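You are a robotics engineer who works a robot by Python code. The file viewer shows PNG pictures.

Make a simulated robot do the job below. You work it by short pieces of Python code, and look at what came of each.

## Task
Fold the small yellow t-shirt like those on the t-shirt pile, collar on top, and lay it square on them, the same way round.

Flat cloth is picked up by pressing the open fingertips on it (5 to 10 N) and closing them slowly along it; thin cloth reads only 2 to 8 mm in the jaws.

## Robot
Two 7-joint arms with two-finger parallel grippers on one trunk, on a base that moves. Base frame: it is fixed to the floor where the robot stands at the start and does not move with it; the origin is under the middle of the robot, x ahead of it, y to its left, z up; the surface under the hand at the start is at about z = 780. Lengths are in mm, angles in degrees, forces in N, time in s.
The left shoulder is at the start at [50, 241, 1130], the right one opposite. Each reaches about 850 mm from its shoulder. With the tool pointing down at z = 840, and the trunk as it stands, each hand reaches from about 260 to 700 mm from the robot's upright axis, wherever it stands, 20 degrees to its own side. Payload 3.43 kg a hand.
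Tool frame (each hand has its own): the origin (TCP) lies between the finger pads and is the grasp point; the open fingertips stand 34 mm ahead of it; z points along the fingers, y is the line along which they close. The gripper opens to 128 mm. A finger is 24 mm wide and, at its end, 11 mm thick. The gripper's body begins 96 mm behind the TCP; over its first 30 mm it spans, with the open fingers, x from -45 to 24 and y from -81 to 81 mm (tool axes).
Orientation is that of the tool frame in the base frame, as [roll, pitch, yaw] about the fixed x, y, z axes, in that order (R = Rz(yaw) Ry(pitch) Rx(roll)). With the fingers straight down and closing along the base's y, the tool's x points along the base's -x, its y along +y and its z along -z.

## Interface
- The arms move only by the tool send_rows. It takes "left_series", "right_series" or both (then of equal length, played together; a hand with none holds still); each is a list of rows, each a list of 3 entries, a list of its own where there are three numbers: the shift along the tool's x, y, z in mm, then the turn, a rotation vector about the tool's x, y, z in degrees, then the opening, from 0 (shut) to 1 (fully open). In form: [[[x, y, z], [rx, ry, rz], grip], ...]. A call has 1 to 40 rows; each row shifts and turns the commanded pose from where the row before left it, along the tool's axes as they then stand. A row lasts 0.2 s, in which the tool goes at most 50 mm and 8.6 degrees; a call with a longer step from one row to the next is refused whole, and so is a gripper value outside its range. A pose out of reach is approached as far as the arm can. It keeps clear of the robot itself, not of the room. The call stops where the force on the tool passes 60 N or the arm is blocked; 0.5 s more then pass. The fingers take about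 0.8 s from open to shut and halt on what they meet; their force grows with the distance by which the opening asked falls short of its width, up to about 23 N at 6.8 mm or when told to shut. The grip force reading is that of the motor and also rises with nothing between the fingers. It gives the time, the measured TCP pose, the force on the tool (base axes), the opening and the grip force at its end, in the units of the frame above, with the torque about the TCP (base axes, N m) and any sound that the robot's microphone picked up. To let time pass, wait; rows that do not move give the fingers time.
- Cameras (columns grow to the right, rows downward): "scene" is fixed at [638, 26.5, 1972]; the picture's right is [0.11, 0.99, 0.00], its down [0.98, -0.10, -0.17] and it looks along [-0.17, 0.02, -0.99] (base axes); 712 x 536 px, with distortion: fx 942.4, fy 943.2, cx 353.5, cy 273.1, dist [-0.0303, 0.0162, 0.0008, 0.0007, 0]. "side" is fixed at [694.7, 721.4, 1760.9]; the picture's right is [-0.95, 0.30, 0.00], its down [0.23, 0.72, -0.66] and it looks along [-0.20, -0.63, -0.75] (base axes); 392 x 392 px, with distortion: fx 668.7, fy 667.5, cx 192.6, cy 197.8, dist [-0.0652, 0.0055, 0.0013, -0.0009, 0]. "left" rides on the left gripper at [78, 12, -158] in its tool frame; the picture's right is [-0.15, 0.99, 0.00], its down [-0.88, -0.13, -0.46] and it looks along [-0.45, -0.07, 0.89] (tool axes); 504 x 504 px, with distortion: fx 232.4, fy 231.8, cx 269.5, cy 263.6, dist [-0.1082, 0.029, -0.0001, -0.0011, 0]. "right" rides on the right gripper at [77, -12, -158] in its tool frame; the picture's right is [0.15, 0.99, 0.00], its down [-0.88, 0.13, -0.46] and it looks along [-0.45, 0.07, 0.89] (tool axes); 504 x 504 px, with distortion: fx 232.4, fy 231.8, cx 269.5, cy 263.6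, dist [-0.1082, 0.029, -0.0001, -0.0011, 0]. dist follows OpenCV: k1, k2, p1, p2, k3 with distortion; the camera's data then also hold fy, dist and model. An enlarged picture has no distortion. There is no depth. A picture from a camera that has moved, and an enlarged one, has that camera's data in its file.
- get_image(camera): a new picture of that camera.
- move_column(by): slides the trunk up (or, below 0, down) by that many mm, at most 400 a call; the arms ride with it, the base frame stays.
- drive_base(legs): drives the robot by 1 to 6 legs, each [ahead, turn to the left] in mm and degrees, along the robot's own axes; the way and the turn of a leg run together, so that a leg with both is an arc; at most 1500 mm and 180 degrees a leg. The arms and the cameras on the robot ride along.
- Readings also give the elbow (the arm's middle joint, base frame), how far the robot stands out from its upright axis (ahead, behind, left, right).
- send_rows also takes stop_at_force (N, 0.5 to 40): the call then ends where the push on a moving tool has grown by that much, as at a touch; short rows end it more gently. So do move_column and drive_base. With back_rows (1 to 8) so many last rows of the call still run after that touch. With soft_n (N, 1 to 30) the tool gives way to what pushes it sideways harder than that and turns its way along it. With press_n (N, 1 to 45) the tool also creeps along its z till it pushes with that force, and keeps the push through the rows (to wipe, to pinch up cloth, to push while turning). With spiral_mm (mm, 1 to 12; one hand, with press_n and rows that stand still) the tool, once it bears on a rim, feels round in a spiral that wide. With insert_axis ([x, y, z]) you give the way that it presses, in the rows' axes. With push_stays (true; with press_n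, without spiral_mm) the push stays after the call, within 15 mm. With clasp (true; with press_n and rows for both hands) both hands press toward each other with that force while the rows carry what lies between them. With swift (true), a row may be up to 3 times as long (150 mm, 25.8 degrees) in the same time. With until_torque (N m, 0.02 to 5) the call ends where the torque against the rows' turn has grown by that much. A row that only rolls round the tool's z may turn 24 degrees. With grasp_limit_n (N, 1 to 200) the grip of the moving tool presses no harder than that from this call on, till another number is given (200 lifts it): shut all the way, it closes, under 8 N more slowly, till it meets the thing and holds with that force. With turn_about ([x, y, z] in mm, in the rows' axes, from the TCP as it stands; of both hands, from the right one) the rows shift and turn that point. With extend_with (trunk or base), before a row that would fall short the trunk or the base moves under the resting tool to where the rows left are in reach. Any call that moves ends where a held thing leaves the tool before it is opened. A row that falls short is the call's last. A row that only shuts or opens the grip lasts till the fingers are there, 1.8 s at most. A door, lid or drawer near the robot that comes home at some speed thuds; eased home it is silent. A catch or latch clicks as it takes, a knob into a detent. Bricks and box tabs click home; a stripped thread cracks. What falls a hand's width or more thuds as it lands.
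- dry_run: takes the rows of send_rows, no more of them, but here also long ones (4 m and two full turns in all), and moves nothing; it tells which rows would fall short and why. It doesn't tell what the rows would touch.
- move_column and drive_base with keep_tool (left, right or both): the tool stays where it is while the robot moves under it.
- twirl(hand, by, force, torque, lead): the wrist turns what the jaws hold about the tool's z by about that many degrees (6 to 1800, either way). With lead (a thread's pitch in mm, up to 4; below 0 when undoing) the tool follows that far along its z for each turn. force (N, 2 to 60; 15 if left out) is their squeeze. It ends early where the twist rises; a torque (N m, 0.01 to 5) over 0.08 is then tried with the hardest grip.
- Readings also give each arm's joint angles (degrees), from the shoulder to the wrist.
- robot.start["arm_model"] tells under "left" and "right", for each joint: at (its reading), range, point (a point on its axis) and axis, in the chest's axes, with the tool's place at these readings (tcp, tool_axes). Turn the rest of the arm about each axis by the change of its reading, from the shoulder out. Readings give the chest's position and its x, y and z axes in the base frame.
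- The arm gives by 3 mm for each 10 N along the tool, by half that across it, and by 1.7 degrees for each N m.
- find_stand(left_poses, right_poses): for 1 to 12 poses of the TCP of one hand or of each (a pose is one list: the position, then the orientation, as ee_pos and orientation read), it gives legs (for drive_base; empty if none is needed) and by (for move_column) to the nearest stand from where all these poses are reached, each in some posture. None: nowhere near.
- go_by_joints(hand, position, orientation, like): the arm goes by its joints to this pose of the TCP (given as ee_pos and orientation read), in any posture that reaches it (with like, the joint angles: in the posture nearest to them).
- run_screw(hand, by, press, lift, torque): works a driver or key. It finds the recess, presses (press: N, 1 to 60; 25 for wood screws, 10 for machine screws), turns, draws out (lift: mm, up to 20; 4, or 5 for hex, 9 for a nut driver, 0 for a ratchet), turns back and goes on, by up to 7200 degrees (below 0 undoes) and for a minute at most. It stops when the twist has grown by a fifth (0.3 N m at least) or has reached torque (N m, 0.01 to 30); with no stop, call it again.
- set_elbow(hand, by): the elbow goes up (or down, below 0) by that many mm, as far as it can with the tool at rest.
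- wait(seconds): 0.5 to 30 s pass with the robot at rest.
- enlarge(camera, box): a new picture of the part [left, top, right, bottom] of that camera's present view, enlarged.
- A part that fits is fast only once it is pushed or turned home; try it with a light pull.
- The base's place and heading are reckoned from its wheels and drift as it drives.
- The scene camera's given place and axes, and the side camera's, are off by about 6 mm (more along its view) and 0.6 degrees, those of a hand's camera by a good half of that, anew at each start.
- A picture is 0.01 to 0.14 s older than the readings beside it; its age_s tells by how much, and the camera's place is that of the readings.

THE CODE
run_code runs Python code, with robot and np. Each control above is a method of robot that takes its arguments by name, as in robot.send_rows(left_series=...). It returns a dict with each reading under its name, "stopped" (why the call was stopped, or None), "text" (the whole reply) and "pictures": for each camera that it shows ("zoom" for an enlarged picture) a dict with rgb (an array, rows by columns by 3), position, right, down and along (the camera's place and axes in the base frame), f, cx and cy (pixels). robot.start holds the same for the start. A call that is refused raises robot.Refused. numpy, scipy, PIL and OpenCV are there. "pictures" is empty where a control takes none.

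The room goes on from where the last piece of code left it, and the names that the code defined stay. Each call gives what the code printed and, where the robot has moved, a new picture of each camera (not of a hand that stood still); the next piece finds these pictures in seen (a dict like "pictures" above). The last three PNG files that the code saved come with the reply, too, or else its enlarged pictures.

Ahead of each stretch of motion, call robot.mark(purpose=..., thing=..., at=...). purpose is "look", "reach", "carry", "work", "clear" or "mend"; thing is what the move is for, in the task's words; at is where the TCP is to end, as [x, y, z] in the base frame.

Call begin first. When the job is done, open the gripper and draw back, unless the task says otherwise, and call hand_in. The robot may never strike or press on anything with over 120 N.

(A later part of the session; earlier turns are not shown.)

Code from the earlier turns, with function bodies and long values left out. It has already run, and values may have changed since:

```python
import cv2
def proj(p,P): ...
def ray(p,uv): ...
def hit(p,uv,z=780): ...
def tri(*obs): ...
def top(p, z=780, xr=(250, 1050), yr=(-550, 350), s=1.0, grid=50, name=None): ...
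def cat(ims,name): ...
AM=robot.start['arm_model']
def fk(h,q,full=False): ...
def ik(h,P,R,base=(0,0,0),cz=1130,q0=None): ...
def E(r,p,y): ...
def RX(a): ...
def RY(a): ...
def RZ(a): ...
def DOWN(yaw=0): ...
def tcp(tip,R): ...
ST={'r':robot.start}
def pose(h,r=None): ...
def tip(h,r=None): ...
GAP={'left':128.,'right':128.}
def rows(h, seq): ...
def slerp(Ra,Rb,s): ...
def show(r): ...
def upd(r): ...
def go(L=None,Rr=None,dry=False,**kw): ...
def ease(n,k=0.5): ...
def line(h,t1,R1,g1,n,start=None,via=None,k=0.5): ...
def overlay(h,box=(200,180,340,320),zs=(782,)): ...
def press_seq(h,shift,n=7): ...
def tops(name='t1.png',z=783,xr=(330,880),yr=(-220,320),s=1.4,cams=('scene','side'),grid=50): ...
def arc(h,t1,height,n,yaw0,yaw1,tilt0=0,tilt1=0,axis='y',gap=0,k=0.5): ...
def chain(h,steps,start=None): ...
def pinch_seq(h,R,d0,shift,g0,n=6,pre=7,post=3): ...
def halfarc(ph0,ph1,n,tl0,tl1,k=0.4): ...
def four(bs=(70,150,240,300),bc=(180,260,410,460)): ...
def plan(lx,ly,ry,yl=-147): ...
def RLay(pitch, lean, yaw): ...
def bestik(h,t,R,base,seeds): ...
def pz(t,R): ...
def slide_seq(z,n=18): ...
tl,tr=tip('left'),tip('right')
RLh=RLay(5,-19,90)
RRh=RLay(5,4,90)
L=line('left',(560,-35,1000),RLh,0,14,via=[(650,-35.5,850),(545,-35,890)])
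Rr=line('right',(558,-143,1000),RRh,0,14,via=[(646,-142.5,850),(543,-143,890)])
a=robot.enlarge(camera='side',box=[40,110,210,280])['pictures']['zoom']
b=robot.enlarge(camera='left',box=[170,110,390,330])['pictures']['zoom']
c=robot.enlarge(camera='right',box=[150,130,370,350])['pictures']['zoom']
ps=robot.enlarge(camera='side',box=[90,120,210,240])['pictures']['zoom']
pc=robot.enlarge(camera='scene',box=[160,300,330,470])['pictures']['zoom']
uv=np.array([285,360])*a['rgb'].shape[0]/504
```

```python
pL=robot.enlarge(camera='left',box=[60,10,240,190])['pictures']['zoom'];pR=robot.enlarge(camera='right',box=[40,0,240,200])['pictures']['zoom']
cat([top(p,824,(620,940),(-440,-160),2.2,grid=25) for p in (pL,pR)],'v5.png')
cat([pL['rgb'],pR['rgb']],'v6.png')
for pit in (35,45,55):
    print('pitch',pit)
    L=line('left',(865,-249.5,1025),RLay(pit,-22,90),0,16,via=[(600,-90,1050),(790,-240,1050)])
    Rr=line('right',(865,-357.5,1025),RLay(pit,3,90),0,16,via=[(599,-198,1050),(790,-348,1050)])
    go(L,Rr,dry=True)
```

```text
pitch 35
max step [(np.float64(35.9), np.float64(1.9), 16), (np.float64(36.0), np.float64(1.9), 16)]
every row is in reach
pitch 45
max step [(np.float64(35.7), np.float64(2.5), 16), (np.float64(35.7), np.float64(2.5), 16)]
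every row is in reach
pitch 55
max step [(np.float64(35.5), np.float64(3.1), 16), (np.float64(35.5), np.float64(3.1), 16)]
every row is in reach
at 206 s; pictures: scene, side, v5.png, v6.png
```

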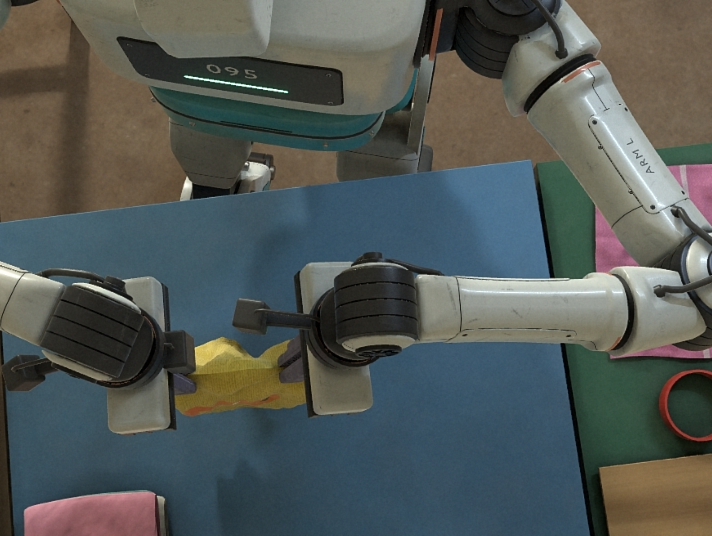

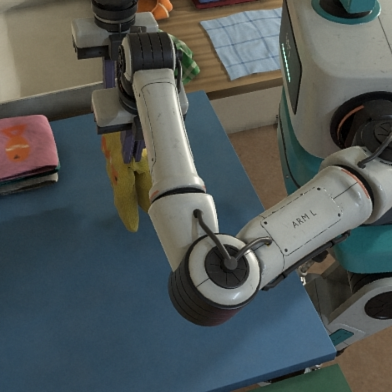

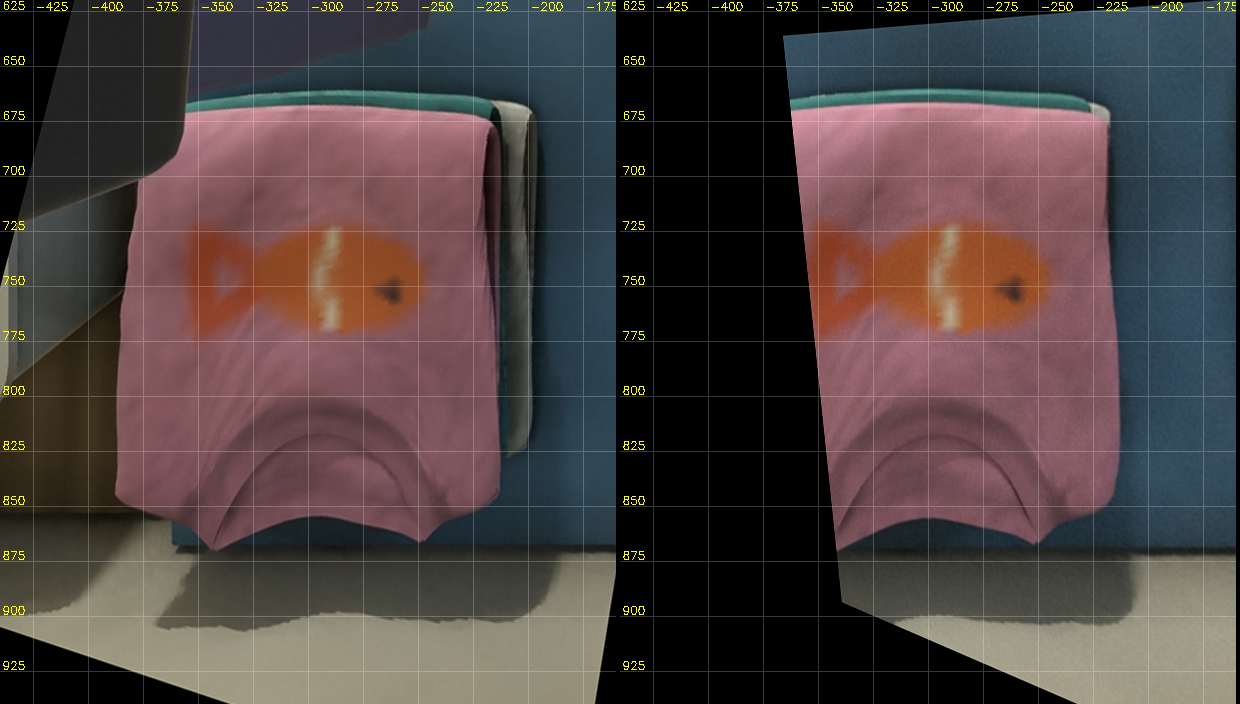

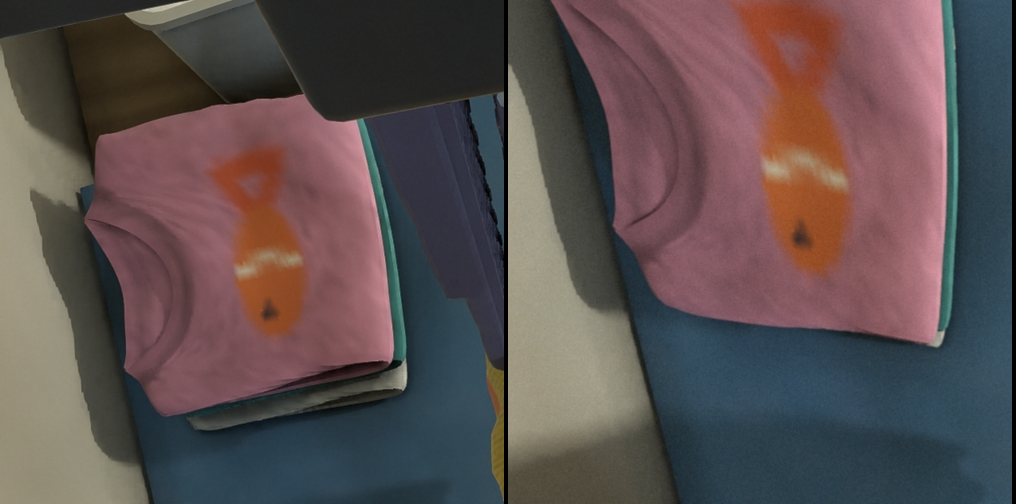

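```python
robot.mark(purpose="carry",thing="folded yellow t-shirt to the t-shirt pile",at=[828,-300,1048])
RLc=RLay(45,-22,90);RRc=RLay(45,3,90)
L=line('left',(852,-246,1024),RLc,0,18,via=[(600,-90,1050),(780,-238,1050)])
Rr=line('right',(851,-354,1024),RRc,0,18,via=[(599,-198,1050),(779,-346,1050)])
r=go(L,Rr)
b=robot.enlarge(camera='left',box=[110,90,390,370])['pictures']['zoom'];c=robot.enlarge(camera='right',box=[150,100,450,400])['pictures']['zoom']
cat([b['rgb'],c['rgb']],'v7.png')
```

```text
stopped: None clock 210.2 base [151.0, -7.7, -15.9] chest [151.5, -9.3, 1130.3]
left tip [ 852.4 -245.7 1025.2] [-132.5, -15.1, -106.0] F [-2.1, 2.9, -0.5] gap 3.6 gf 23.1 q [96.2, 5.1, -86.4, 61.1, -122.4, 61.5, -19.7]
right tip [ 850.9 -352.8 1026. ] [-134.7, 1.6, -87.6] F [-0.1, 1.5, -0.8] gap 5.9 gf 18.1 q [98.5, 26.7, -88.9, 62.0, -99.5, 54.5, 111.9]
["left joints allow a turn about the tool's z of: [160.0, -210.0]", "right joints allow a turn about the tool's z of: [60.0, -280.0]"]
at 211 s; pictures: scene, right, left, side, v7.png
```

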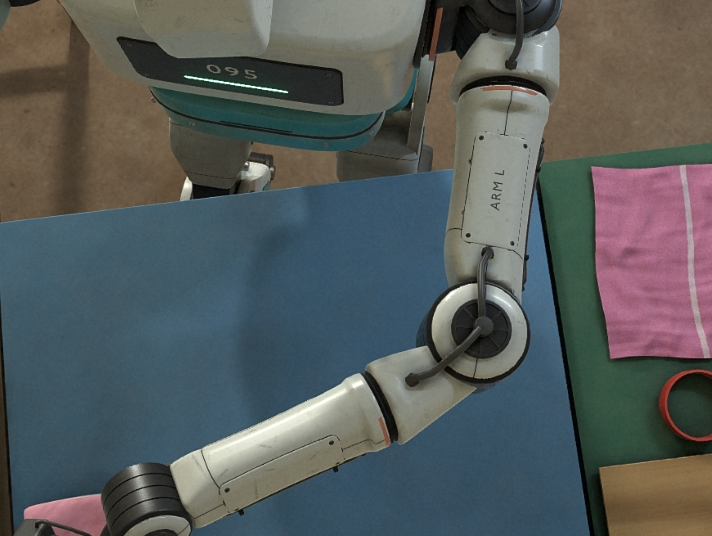

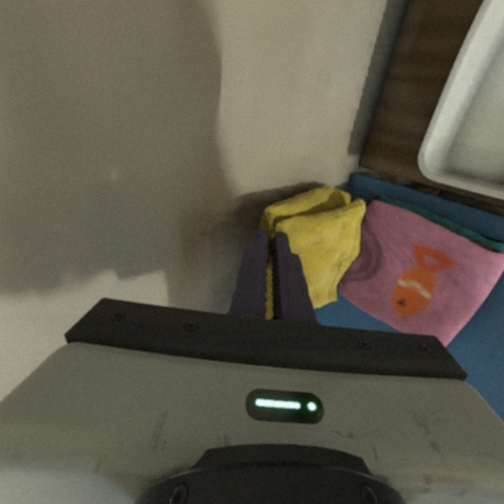

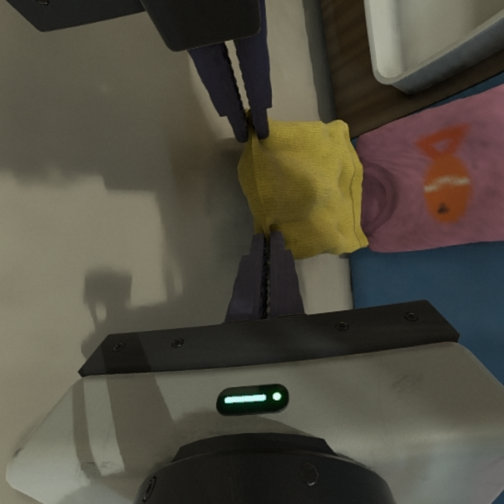

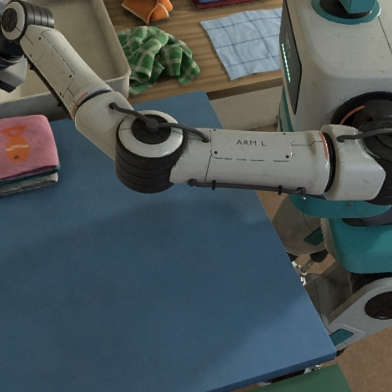

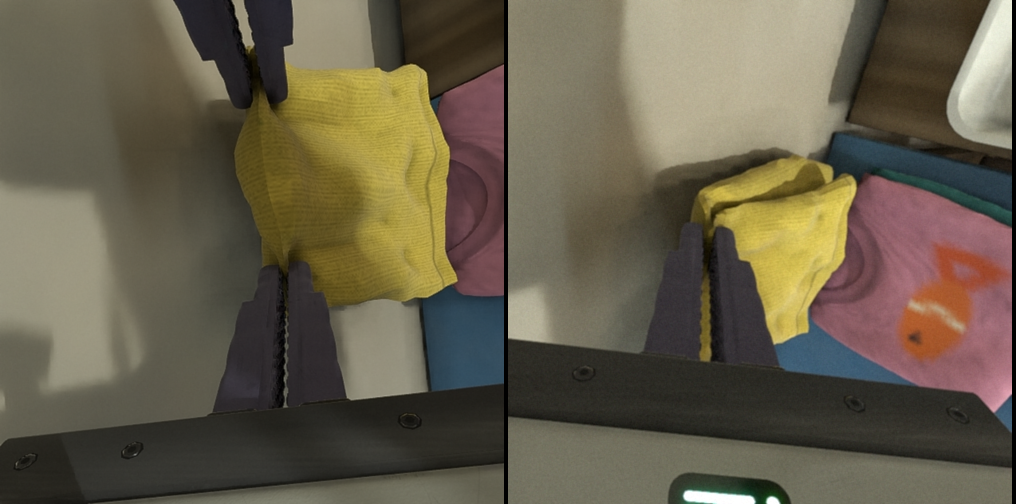

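```python
print('hem +y',tri((b,(457,280)),(c,(300,330))))
print('hem -y',tri((b,(421,67)),(c,(344,177))))
for z in (840,850,860,870,880): print(z,hit(c,(322,166),z).round(),hit(c,(295,157),z).round())
print('wall/wood', [hit(c,(340,124),z).round() for z in (760,780)], [hit(b,(405,122),z).round() for z in (760,780)])
print(tri((b,(405,122)),(c,(341,124))))
```

```text
hem +y (array([ 833.30590733, -229.29880821,  868.08875251]), [0.8, 0.8])
hem -y (array([ 839.11982941, -386.22156155,  880.30722909]), [0.2, 0.2])
840 [ 879. -382.  840.] [ 909. -383.  840.]
850 [ 874. -384.  850.] [ 903. -385.  850.]
860 [ 869. -386.  860.] [ 898. -386.  860.]
870 [ 865. -387.  870.] [ 892. -388.  870.]
880 [ 860. -389.  880.] [ 886. -390.  880.]
wall/wood [array([ 911., -415.,  760.]), array([ 902., -416.,  780.])] [array([ 924., -401.,  760.]), array([ 913., -393.,  780.])]
(array([ 931.45581409, -411.82702483,  731.88619501]), [7.8, 7.8])
at 211 s; pictures: none, as the robot has not moved
```

```python
from scipy.interpolate import CubicSpline
def laypath(h,pts,pitches,lean,n,y):
    P=np.array([tip(h)]+[[p[0],yy,p[1]] for p,yy in zip(pts,y)],float)
    d=np.r_[0,np.cumsum(np.linalg.norm(np.diff(P,axis=0),axis=1))];cs=CubicSpline(d,P,bc_type='natural')
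    R0=pose(h)[1];R1=RLay(pitches,lean,90)
    return [(cs(s*d[-1]),slerp(R0,R1,u),0) for s,u in zip(ease(n,0.3),ease(n,0))]
pts=[(861,1003),(856,983),(820,967),(788,947)]
L=laypath('left',pts,48,-22,12,[-242,-240,-240.5,-241.5]);Rr=laypath('right',[(x,z-2) for x,z in pts],48,3,12,[-350,-348,-348.5,-349.5])
for p,q in zip(L,Rr):print(p[0].round(),q[0].round())
go(L,Rr,dry=True)
L2=line('left',(686,-245,844),RLay(54,-22,90),0,10,start=L[-1],via=[(730,-243,902)]);R2=line('right',(686,-353,844),RLay(54,3,90),0,10,start=Rr[-1],via=[(730,-351,902)])
go(L+L2,Rr+R2,dry=True)
robot.mark(purpose="carry",thing="folded yellow t-shirt onto the t-shirt pile",at=[659,-299,864])
r=go(L,Rr)
b=robot.enlarge(camera='left',box=[140,90,420,370])['pictures']['zoom'];c=robot.enlarge(camera='right',box=[170,100,450,380])['pictures']['zoom']
cat([b['rgb'],c['rgb']],'v8.png')
```

```text
[ 856. -244. 1018.] [ 855. -352. 1019.]
[ 860. -243. 1010.] [ 859. -351. 1011.]
[ 861. -242. 1000.] [ 861. -350. 1001.]
[ 859. -240.  989.] [ 860. -349.  989.]
[ 853. -240.  980.] [ 854. -348.  979.]
[ 843. -240.  974.] [ 845. -348.  973.]
[ 832. -240.  971.] [ 833. -348.  969.]
[ 820. -241.  967.] [ 821. -348.  965.]
[ 810. -241.  962.] [ 810. -349.  961.]
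[ 801. -241.  957.] [ 802. -349.  955.]
[ 794. -241.  952.] [ 794. -349.  950.]
[ 788. -242.  947.] [ 788. -350.  945.]
max step [(np.float64(12.5), np.float64(0.2), 12), (np.float64(12.7), np.float64(0.2), 12)]
every row is in reach
max step [(np.float64(18.8), np.float64(0.6), 22), (np.float64(18.6), np.float64(0.6), 22)]
every row is in reach
stopped: None clock 214.0 base [151.1, -7.7, -15.9] chest [151.6, -9.4, 1131.0]
left tip [ 787.6 -241.   946.4] [-130.0, -14.8, -106.6] F [-0.7, 2.4, 0.6] gap 3.6 gf 23.4 q [89.5, 10.2, -92.4, 82.5, -138.4, 64.8, 0.8]
right tip [ 787.7 -348.5  945.4] [-132.2, 2.2, -87.6] F [1.6, 1.9, 1.4] gap 5.9 gf 18.1 q [92.4, 40.7, -94.3, 87.9, -115.8, 46.4, 131.8]
["left joints allow a turn about the tool's z of: [200.0, -200.0]", "right joints allow a turn about the tool's z of: [50.0, -320.0]"]
at 215 s; pictures: scene, right, left, side, v8.png
```

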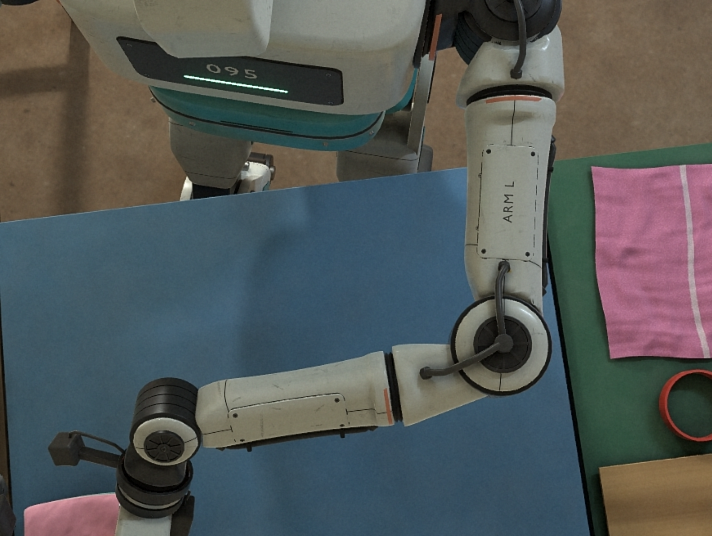

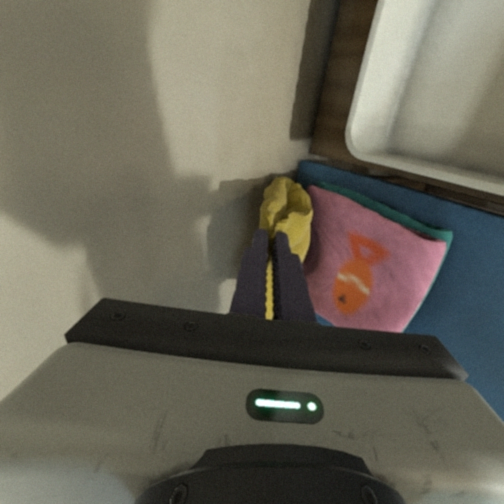

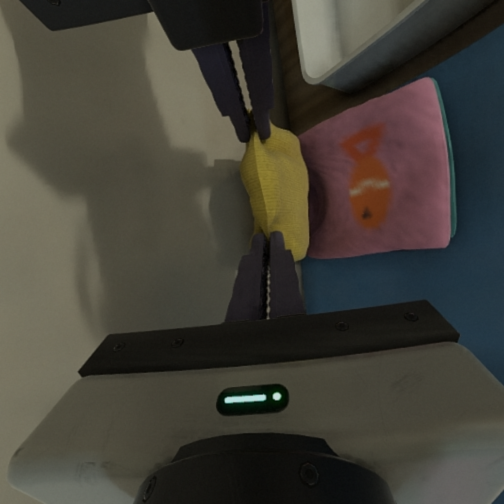

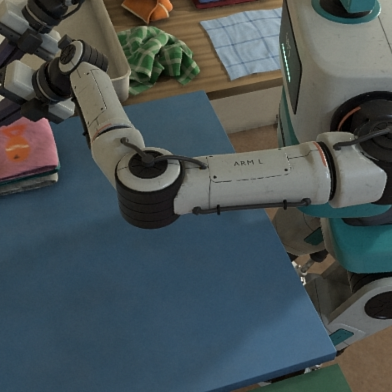

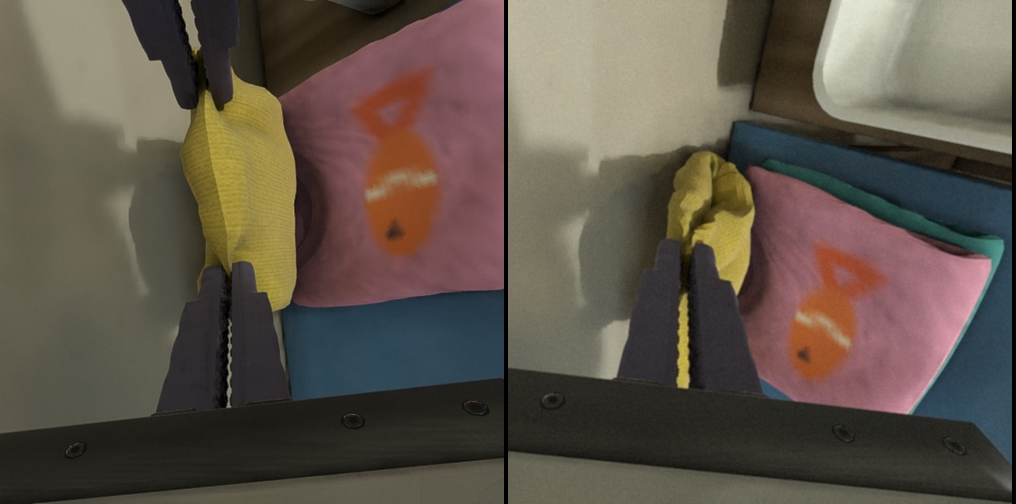

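```python
L2=line('left',(687,-245,846),RLay(54,-22,90),0,12,via=[(728,-243,903)]);R2=line('right',(687,-353,845),RLay(54,3,90),0,12,via=[(728,-351,902)])
r=go(L2,R2)
b=robot.enlarge(camera='left',box=[110,70,390,350])['pictures']['zoom'];c=robot.enlarge(camera='right',box=[110,100,390,380])['pictures']['zoom']
s=robot.enlarge(camera='side',box=[0,90,120,210])['pictures']['zoom']
cat([b['rgb'],c['rgb'],cv2.resize(s['rgb'],(504,504),interpolation=cv2.INTER_CUBIC)],'v9.png')
```

```text
stopped: None clock 217.7 base [151.0, -7.7, -15.9] chest [151.5, -9.4, 1130.8]
left tip [ 687.1 -246.   847.3] [-123.9, -12.8, -108.0] F [0.8, 2.2, 1.3] gap 3.6 gf 22.7 q [81.0, 5.0, -105.7, 95.9, -160.1, 76.0, 24.6]
right tip [ 687.4 -353.6  844.5] [-125.8, 1.5, -87.8] F [1.6, 0.7, 1.7] gap 5.9 gf 18.4 q [68.0, 57.1, -87.6, 111.8, -154.0, 42.0, 153.9]
["left joints allow a turn about the tool's z of: [130.0, -150.0]", "right joints allow a turn about the tool's z of: [100.0, -350.0]"]
at 218 s; pictures: scene, right, left, side, v9.png
```

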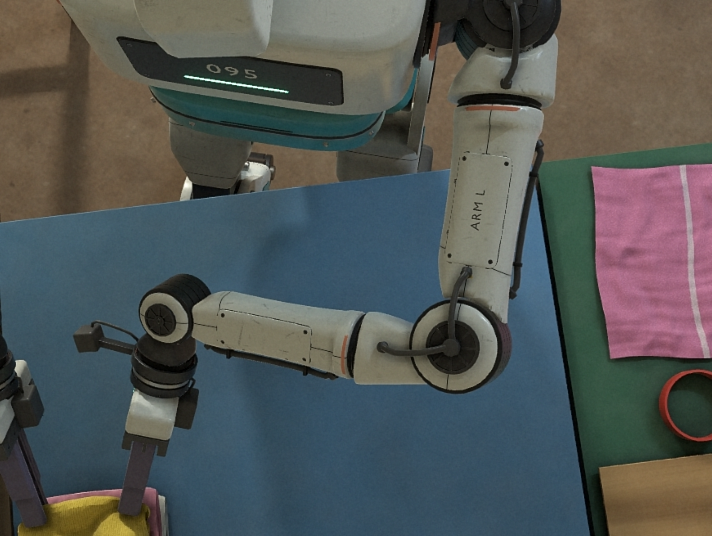

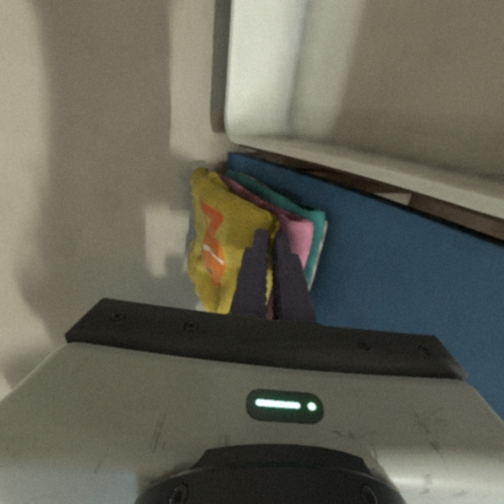

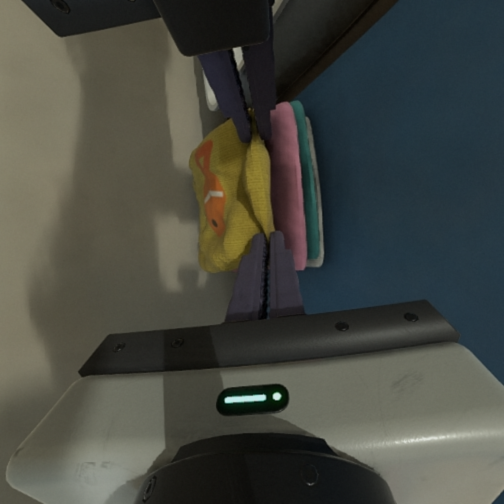

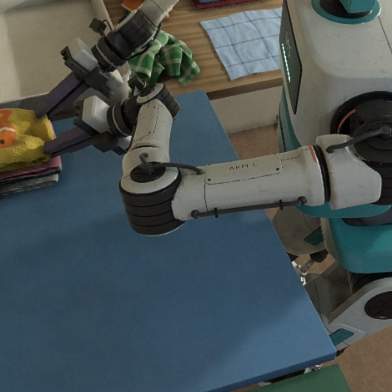

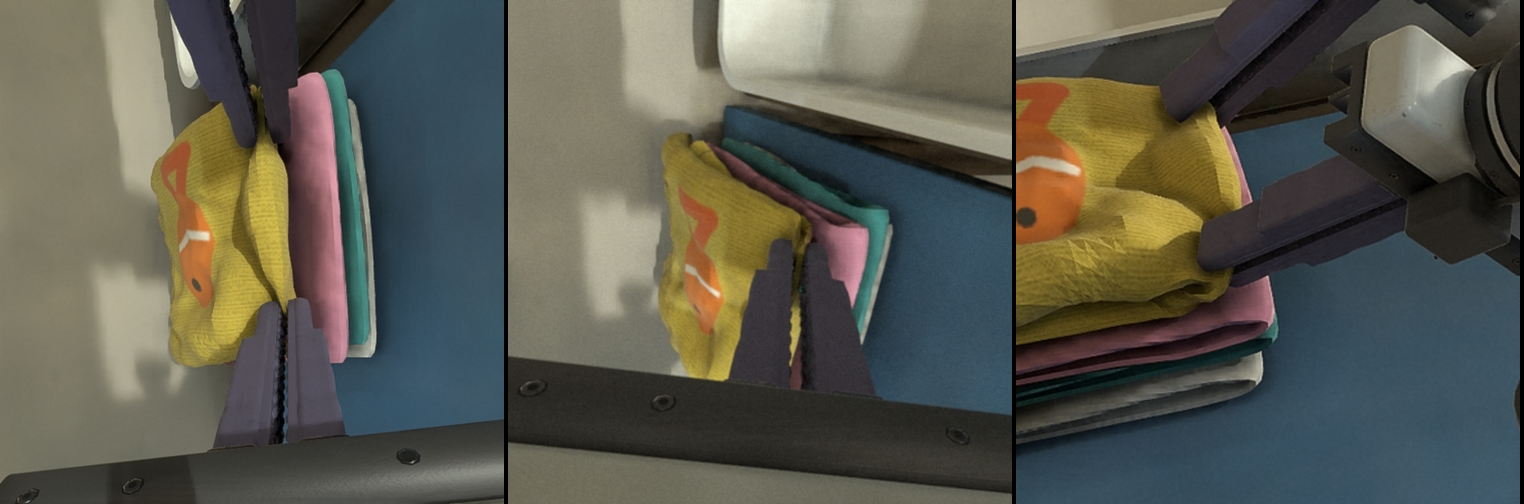

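```python
k=392/504
print('eye',tri((b,(197,285)),(s,(10*k,217*k))))
print('tail corner',tri((b,(186,143)),(c,(682-508,187))))
print('shoulder -y',[hit(c,(675-508,133),z).round() for z in (835,845,855)])
sc=robot.enlarge(camera='scene',box=[0,430,190,536])['pictures']['zoom']
cat([top(sc,z,(630,740),(-420,-190),3.5,grid=25) for z in (822,842)],'w1.png')
cat([top(c,845,(640,930),(-420,-190),2.5,grid=25),top(b,845,(640,930),(-420,-190),2.5,grid=25),top(s,845,(640,930),(-420,-190),2.5,grid=25)],'w2.png')
```

```text
eye (array([ 767.83493202, -277.20341155,  864.6101203 ]), [0.1, 0.1])
tail corner (array([ 766.82069159, -370.7157687 ,  867.09573612]), [8.9, 8.9])
shoulder -y [array([ 891., -382.,  835.]), array([ 864., -386.,  845.]), array([ 837., -391.,  855.])]
at 222 s; pictures: w1.png, w2.png
```

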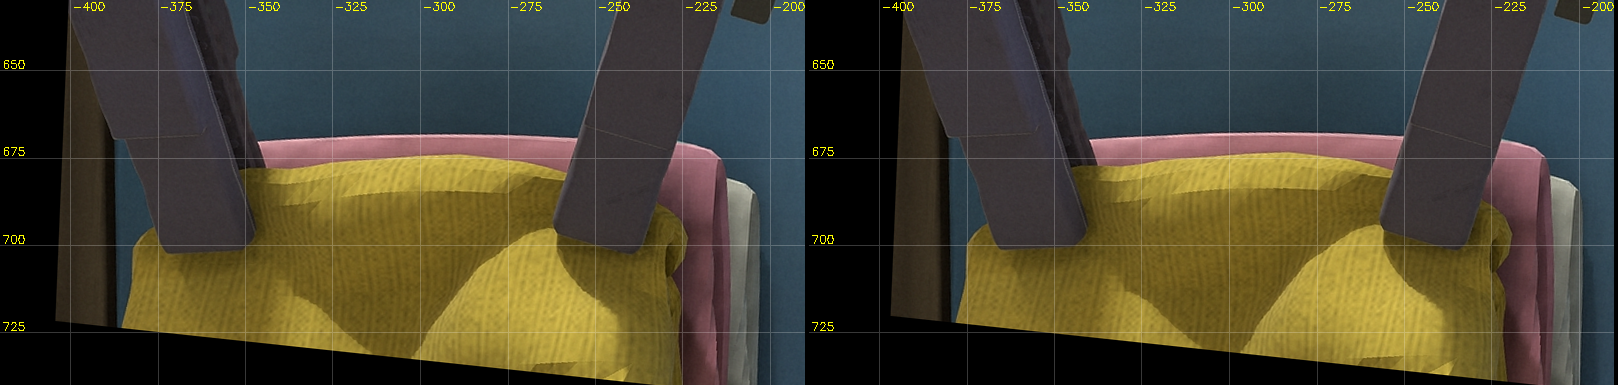

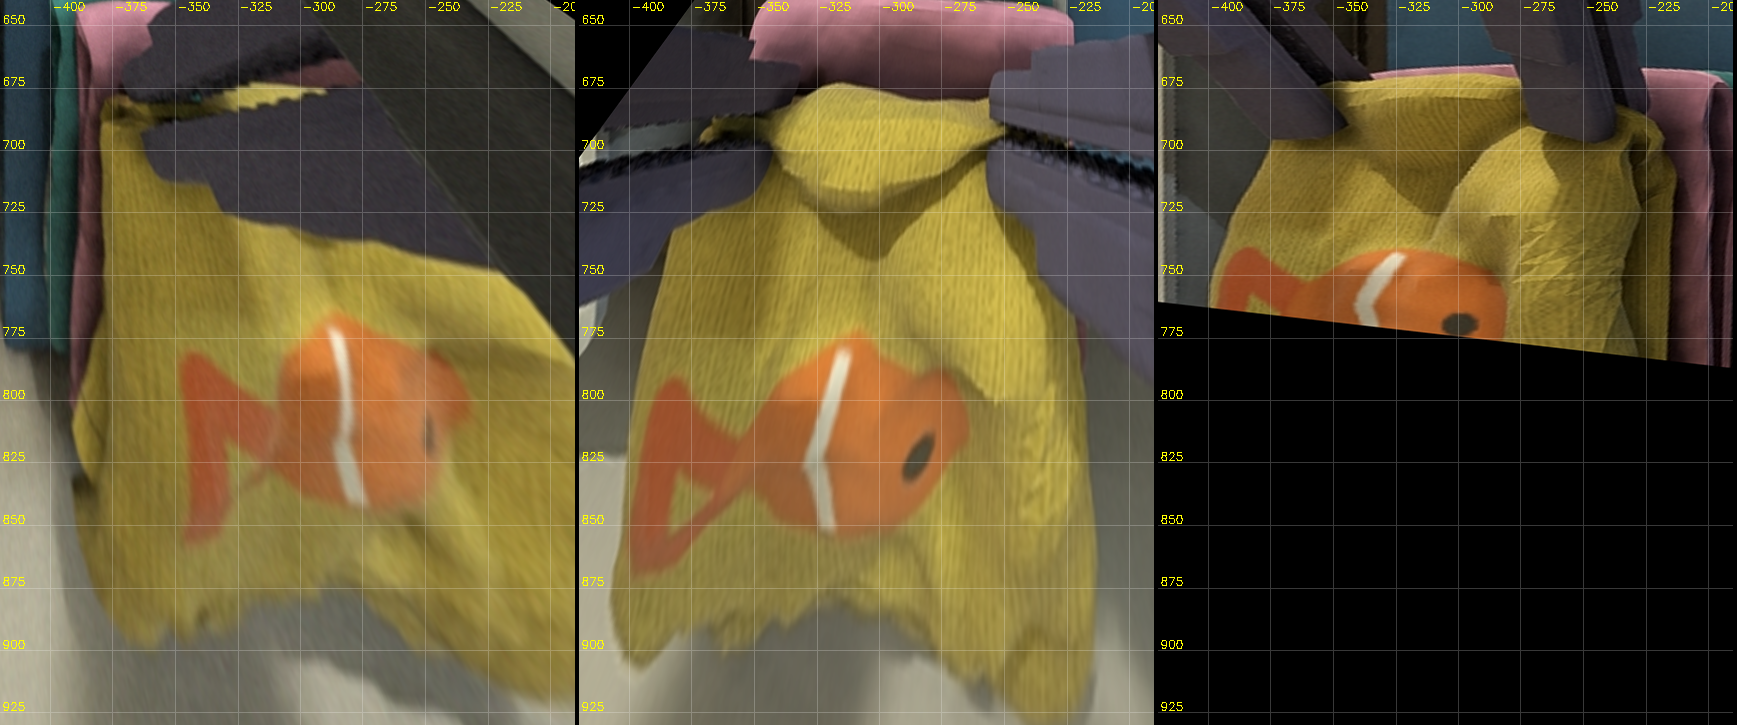

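```python
RLe=RLay(54,-22,90);RRe=RLay(54,3,90)
La=line('left',(675,-243,843),RLe,0,4);Ra=line('right',(676,-352,842),RRe,0,4)
Lb=chain('left',[((675,-243,844),RLe,20,3),((648,-240,852),RLe,20,3),((625,-170,950),RLay(20,-22,90),20,8,{'via':[(620,-235,875)],'k':0.5})],start=La[-1])
Rb=chain('right',[((676,-352,843),RRe,20,3),((649,-352,851),RRe,20,3),((670,-300,975),RLay(18,3,90),20,8,{'via':[(622,-350,880)],'k':0.5})],start=Ra[-1])
go(La+Lb,Ra+Rb,dry=True)
```

```text
max step [(np.float64(23.4), np.float64(4.3), 18), (np.float64(27.7), np.float64(4.5), 18)]
every row is in reach
at 226 s; pictures: scene, side
```

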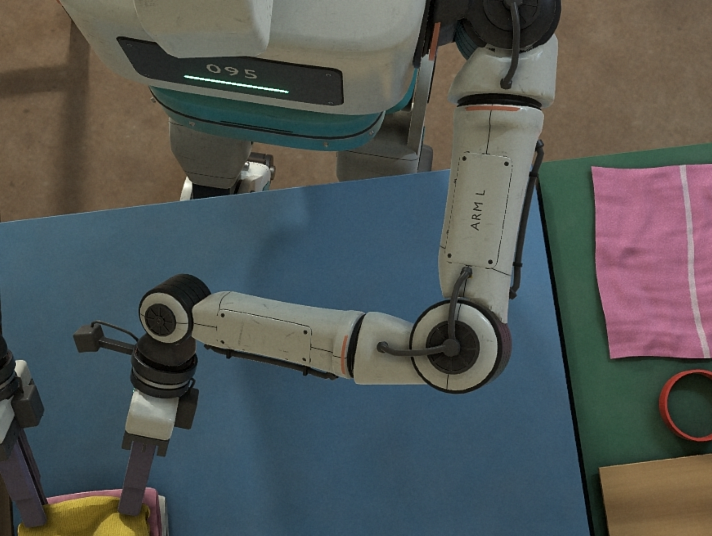

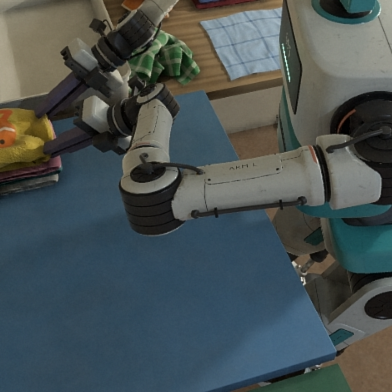

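```python
print(tip('left').round(1),tip('right').round(1),GAP,ST['r']['left_finger_gap'],ST['r']['right_finger_gap'])
print(len(La),len(Lb),len(Ra),len(Rb))
for p,q in zip(La+Lb,Ra+Rb):print(p[0].round(),round(p[2]),q[0].round(),round(q[2]))
```

```text
[ 687.1 -246.   847.3] [ 687.4 -353.6  844.5] {'left': np.float64(0.0), 'right': np.float64(0.0)} 3.6 5.9
4 14 4 14
[ 685. -245.  846.] 0 [ 685. -353.  844.] 0
[ 681. -245.  845.] 0 [ 682. -353.  843.] 0
[ 677. -244.  844.] 0 [ 678. -352.  842.] 0
[ 675. -243.  843.] 0 [ 676. -352.  842.] 0
[ 675. -243.  843.] 7 [ 676. -352.  842.] 7
[ 675. -243.  844.] 13 [ 676. -352.  843.] 13
[ 675. -243.  844.] 20 [ 676. -352.  843.] 20
[ 666. -242.  847.] 20 [ 667. -352.  846.] 20
[ 657. -241.  849.] 20 [ 658. -352.  848.] 20
[ 648. -240.  852.] 20 [ 649. -352.  851.] 20
[ 644. -239.  856.] 20 [ 645. -351.  856.] 20
[ 638. -236.  863.] 20 [ 641. -349.  865.] 20
[ 633. -230.  874.] 20 [ 639. -345.  879.] 20
[ 628. -220.  888.] 20 [ 641. -338.  896.] 20
[ 625. -207.  905.] 20 [ 646. -329.  918.] 20
[ 624. -193.  922.] 20 [ 654. -318.  940.] 20
[ 624. -180.  938.] 20 [ 663. -308.  960.] 20
[ 625. -170.  950.] 20 [ 670. -300.  975.] 20
at 226 s; pictures: none, as the robot has not moved
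```

```python
robot.mark(purpose="carry",thing="folded yellow t-shirt square on the t-shirt pile",at=[648,-298,863])
r=go(La,Ra)
robot.mark(purpose="clear",thing="folded yellow t-shirt on the pile",at=[640,-235,995])
r=go([((675,-243,844),RLe,20)]*3,[((676,-352,843),RRe,20)]*3)
if min(ST['r']['left_finger_gap'],ST['r']['right_finger_gap'])>16:
    r=go(Lb[3:],Rb[3:])
ims={c:robot.get_image(camera=c)['pictures'][c] for c in ('scene','side','left','right')}
cat([top(ims[c],845,(620,930),(-430,-170),2.2,grid=25) for c in ('right','left','side')],'w3.png')
```

```text
stopped: None clock 227.9 base [151.0, -7.7, -15.9] chest [151.6, -9.4, 1130.9]
left tip [ 675.1 -242.4  842.4] [-124.0, -12.5, -107.9] F [-0.2, 2.9, 0.0] gap 3.6 gf 22.9 q [83.3, 3.8, -109.2, 97.7, -158.9, 76.9, 28.6]
right tip [ 676.3 -351.8  841.7] [-125.7, 2.0, -87.7] F [1.9, 0.2, 1.1] gap 5.9 gf 18.2 q [60.9, 58.3, -80.3, 113.9, -154.4, 43.2, 151.0]
["left joints allow a turn about the tool's z of: [120.0, -150.0]", "right joints allow a turn about the tool's z of: [100.0, -350.0]"]
stopped: None clock 228.7 base [151.0, -7.7, -15.9] chest [151.5, -9.4, 1130.9]
left tip [ 674.7 -242.6  844. ] [-124.1, -12.5, -108.4] F [-1.3, 2.7, 0.1] gap 19.8 gf 0.1 q [83.5, 4.2, -109.2, 98.1, -158.8, 76.5, 28.2]
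right tip [ 676.2 -351.8  842.9] [-126.3, 1.6, -87.7] F [1.5, 0.4, 0.0] gap 19.8 gf 0.0 q [61.6, 58.1, -80.5, 113.9, -153.3, 44.1, 150.2]
["left joints allow a turn about the tool's z of: [120.0, -150.0]", "right joints allow a turn about the tool's z of: [100.0, -350.0]"]
stopped: None clock 232.1 base [151.1, -7.7, -15.9] chest [151.6, -9.4, 1130.4]
left tip [ 624.9 -170.8  949.4] [-158.5, -21.0, -97.9] F [-1.5, 1.8, 1.4] gap 19.8 gf 0.1 q [95.4, 23.1, -86.0, 107.4, -106.6, 75.5, 8.6]
right tip [ 669.3 -299.9  975.4] [-161.8, 2.8, -88.7] F [0.3, 0.8, 0.0] gap 19.8 gf 0.0 q [91.9, 33.9, -74.4, 88.2, -97.7, 90.5, 126.6]
["left joints allow a turn about the tool's z of: [180.0, -190.0]", "right joints allow a turn about the tool's z of: [40.0, -300.0]"]
at 232 s; pictures: scene, right, left, side, w3.png
```

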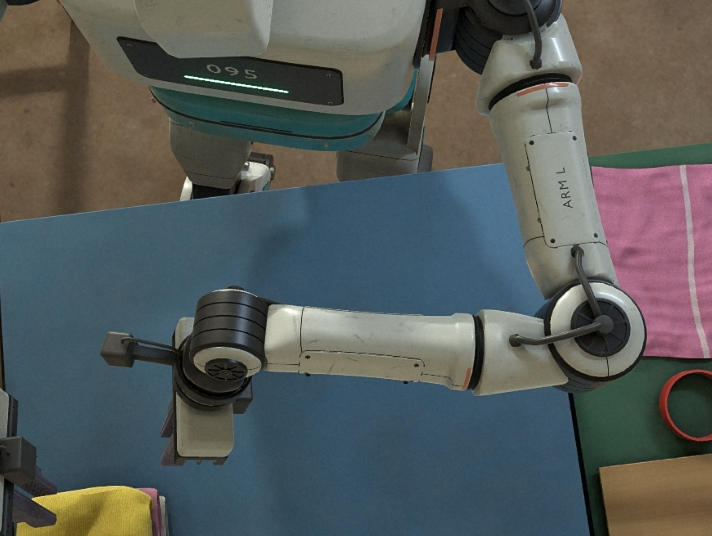

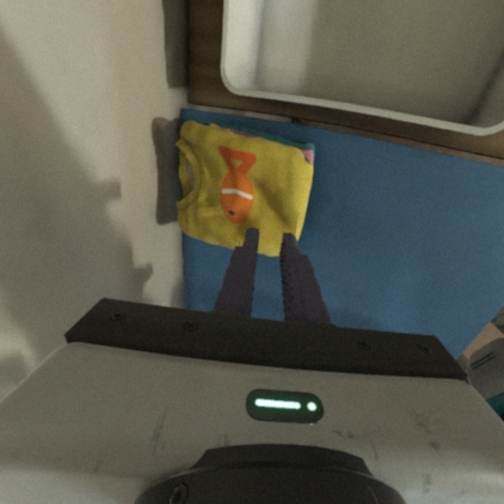

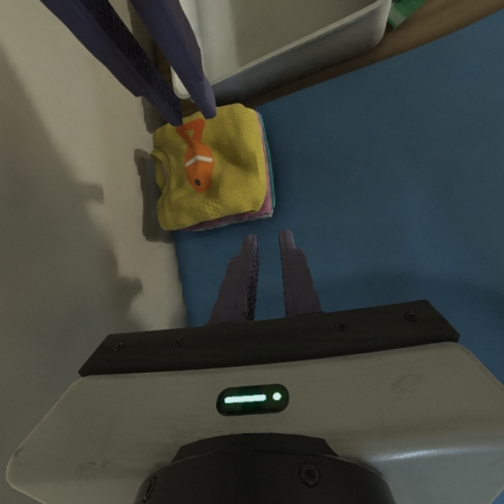

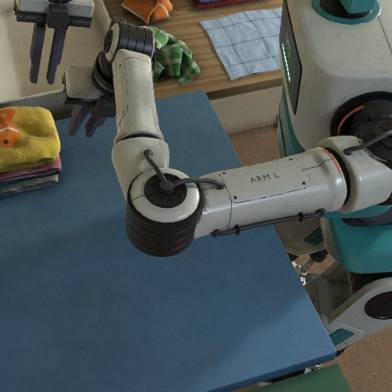

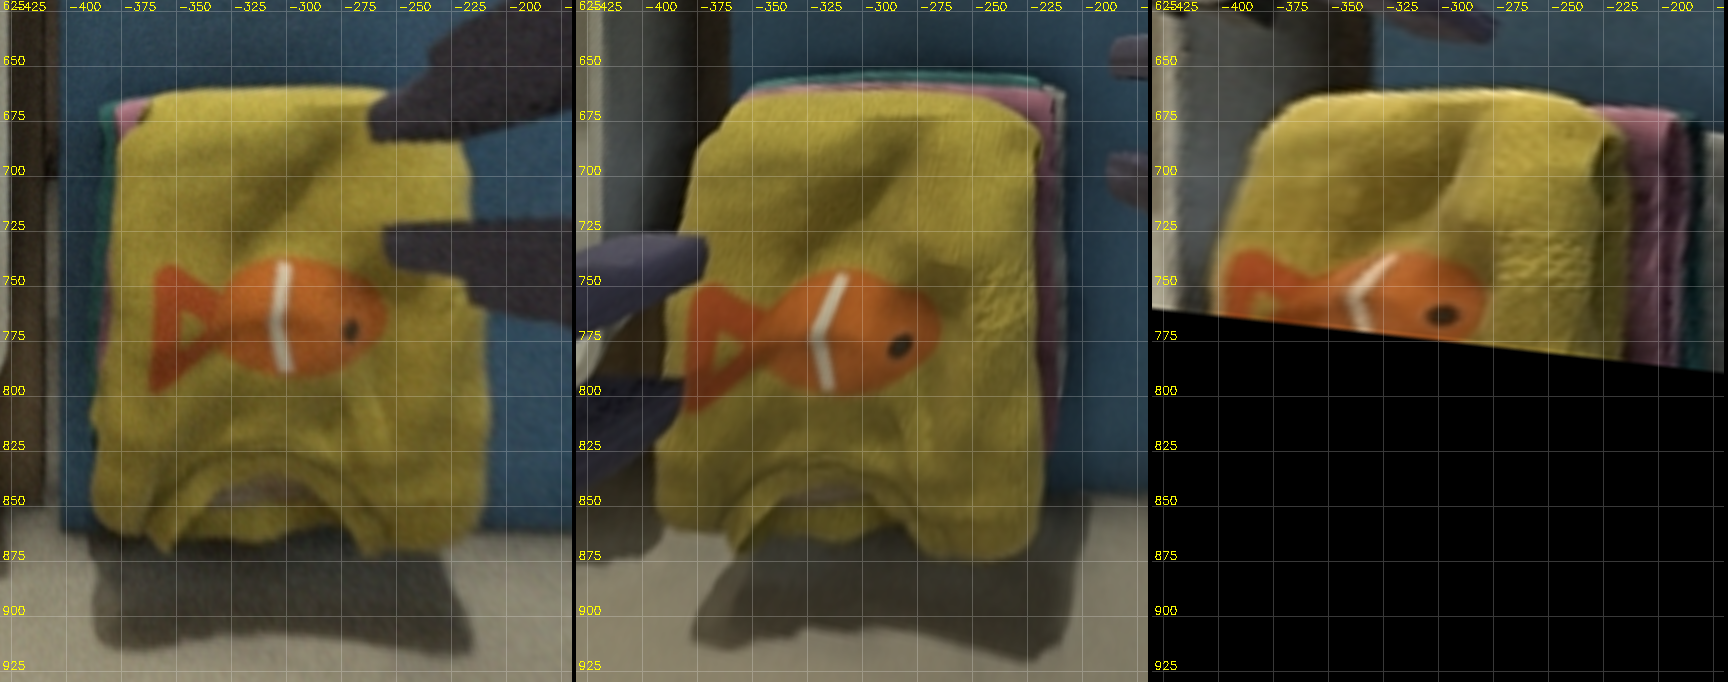

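```python
b=robot.enlarge(camera='left',box=[135,90,295,250])['pictures']['zoom'];c=robot.enlarge(camera='right',box=[165,105,325,265])['pictures']['zoom']
s=robot.enlarge(camera='side',box=[0,95,105,200])['pictures']['zoom']
cat([b['rgb'],c['rgb'],cv2.resize(s['rgb'],(504,504),interpolation=cv2.INTER_CUBIC)],'w4.png')
cat([top(p,855,(630,910),(-420,-180),2.6,grid=25) for p in (c,b)],'w5.png')
```

```text
at 232 s; pictures: w4.png, w5.png
```

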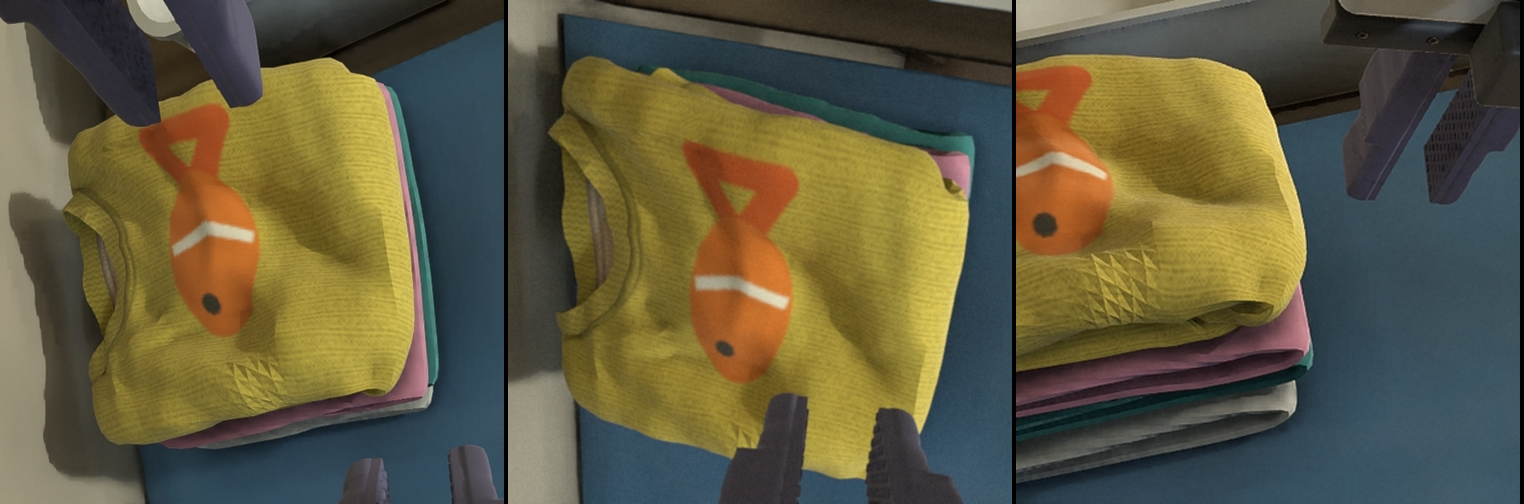

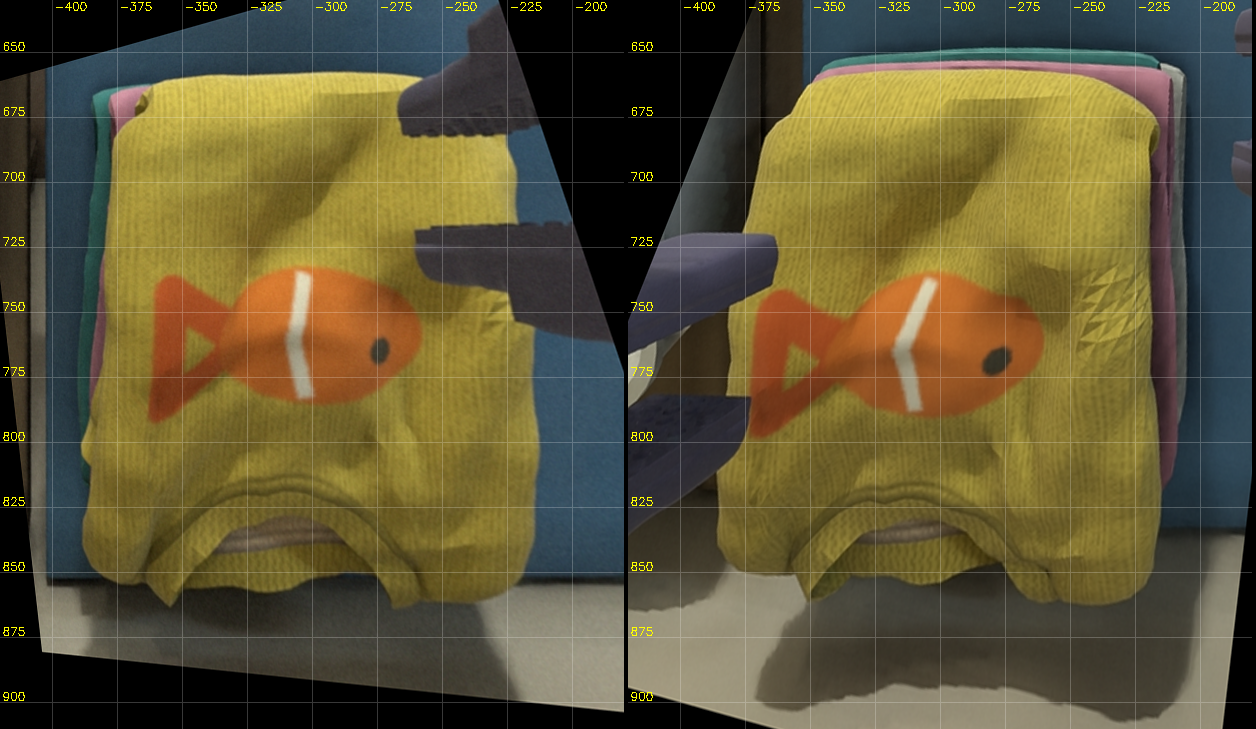

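```python
k=392/504
P={'eye':[(b,(211,304)),(c,(725-508,348)),(s,((1044-1016)*k,224*k))],
'kink':[(b,(208,227)),(c,(740-508,282)),(s,((1056-1016)*k,158*k))],
'stripe near':[(b,(253,237)),(c,(788-508,303)),(s,((1105-1016)*k,175*k))],
'stripe far':[(b,(174,249)),(c,(696-508,283))],
'tail near':[(b,(224,106)),(c,(797-508,177)),(s,((1090-1016)*k,70*k))],
'tail far':[(b,(140,131)),(c,(684-508,142))],
'collar tip -y':[(b,(63,211)),(c,(549-508,132))],
'collar tip +y':[(b,(90,377)),(c,(558-508,320))],
'fold +y corner':[(b,(375,392)),(s,((1262-1016)*k,310*k))],
'pink +y corner':[(b,(426,396)),(s,((1306-1016)*k,352*k))]}
for n,v in P.items():
    p,e=tri(*v);print(n,p.round(),e)
# dense stereo between the two hand cameras, by plane sweep
zs=np.arange(822,885,2.0);xr=(655,875);yr=(-395,-210)
def g(p,z):
    im=top(p,z,xr,yr,1.5,grid=0).astype(np.float32);l=np.log(im+5).mean(2)
    return cv2.GaussianBlur(l,(0,0),1.0)-cv2.GaussianBlur(l,(0,0),6)
C=[]
for z in zs:
    A,B=g(b,z),g(c,z);f=lambda x:cv2.GaussianBlur(x,(0,0),12)
    C.append(f(A*B)/np.sqrt(f(A*A)*f(B*B)+1e-12))
C=np.array(C);Z=zs[C.argmax(0)];Q=C.max(0)
print('   ',list(range(-370,-220,20)))
for x in range(675,860,20):
    print(x,[f"{int(Z[int((x-xr[0])*1.5),int((y-yr[0])*1.5)])}{'' if Q[int((x-xr[0])*1.5),int((y-yr[0])*1.5)]>.55 else '?'}" for y in range(-370,-220,20)])
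```

```text
eye [ 762. -276.  863.] [1.5, 1.2, 0.7]
kink [ 753. -310.  867.] [1.5, 1.3, 1.4]
stripe near [ 734. -303.  858.] [2.0, 1.6, 0.9]
stripe far [ 777. -305.  866.] [0.5, 0.5]
tail near [ 732. -358.  869.] [1.6, 1.0, 0.8]
tail far [ 784. -363.  868.] [0.3, 0.3]
collar tip -y [ 867. -354.  849.] [0.2, 0.2]
collar tip +y [ 870. -261.  846.] [0.4, 0.4]
fold +y corner [ 686. -218.  848.] [1.0, 1.0]
pink +y corner [ 672. -216.  820.] [0.2, 0.2]
    [-370, -350, -330, -310, -290, -270, -250, -230]
675 ['842?', '822', '838', '838', '838', '838?', '836?', '868?']
695 ['844?', '842?', '856?', '854?', '844', '844?', '884?', '852?']
715 ['848', '848?', '854?', '842', '842', '838?', '832?', '884?']
735 ['828?', '866?', '852?', '858', '858', '862?', '866?', '848?']
755 ['828?', '868', '866', '864', '864', '858', '858?', '848?']
775 ['850?', '862', '864', '864', '864', '858?', '858?', '860?']
795 ['822?', '858', '858?', '864', '862', '862', '862?', '860']
815 ['856?', '854?', '852?', '862?', '860', '862?', '866', '858?']
835 ['828?', '850', '850?', '844?', '854?', '856?', '862?', '858?']
855 ['860?', '852?', '844?', '844', '854', '854', '854?', '826?']
at 232 s; pictures: none, as the robot has not moved
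```

```python
RP=RLay(0,-85,90);print(RP.round(2))
Lp=line('left',(778,-335,895),RP,36,14,via=[(720,-215,950)])
Ld=line('left',(778,-335,845),RP,36,8,start=Lp[-1],k=0)
go(Lp+Ld,None,dry=True)
q0=ST['r']['left_joint_angles'] if 'left_joint_angles' in ST['r'] else [95.4,23.1,-86,107.4,-106.6,75.5,8.6]
print([k for k in ST['r'] if 'left' in k])
print(ik('left',tcp(Ld[-1][0],RP),RP,base=(151,-7.7,-15.9),q0=[95.4,23.1,-86,107.4,-106.6,75.5,8.6]))
print(AM['left']['range'])
```

```text
[[-0.   -1.   -0.  ]
 [-0.09  0.   -1.  ]
 [ 1.   -0.   -0.09]]
max step [(np.float64(21.8), np.float64(4.7), 22)]
left hand would fall short: row 14, 16, 17, 18, 19, 20, 21, 22 (row 14: the arm is stretched; short by 5.0 mm and 2.0 degrees; the last pose is in reach with the trunk moved by -100.0 mm; with extend_with the robot looks for a place from which the rows are in reach)
['left_ee_pos', 'left_orientation', 'left_wrist_force', 'left_wrist_torque', 'left_finger_gap', 'left_grip_force', 'left_joint angles', 'left_elbow', 'trunk travel left (down, up)', "left joints allow a turn about the tool's z of", 'left_mean force', 'left_still pressing with']
(array([  62.,   -9.,  -40.,    8.,  -50.,   57., -111.]), 22.6)
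[[-66.0, 170.0], [-23.0, 147.0], [-147.0, 147.0], [2.0, 144.0], [-164.0, 164.0], [-115.0, 115.0], [-172.0, 172.0]]
at 232 s; pictures: scene, side
```

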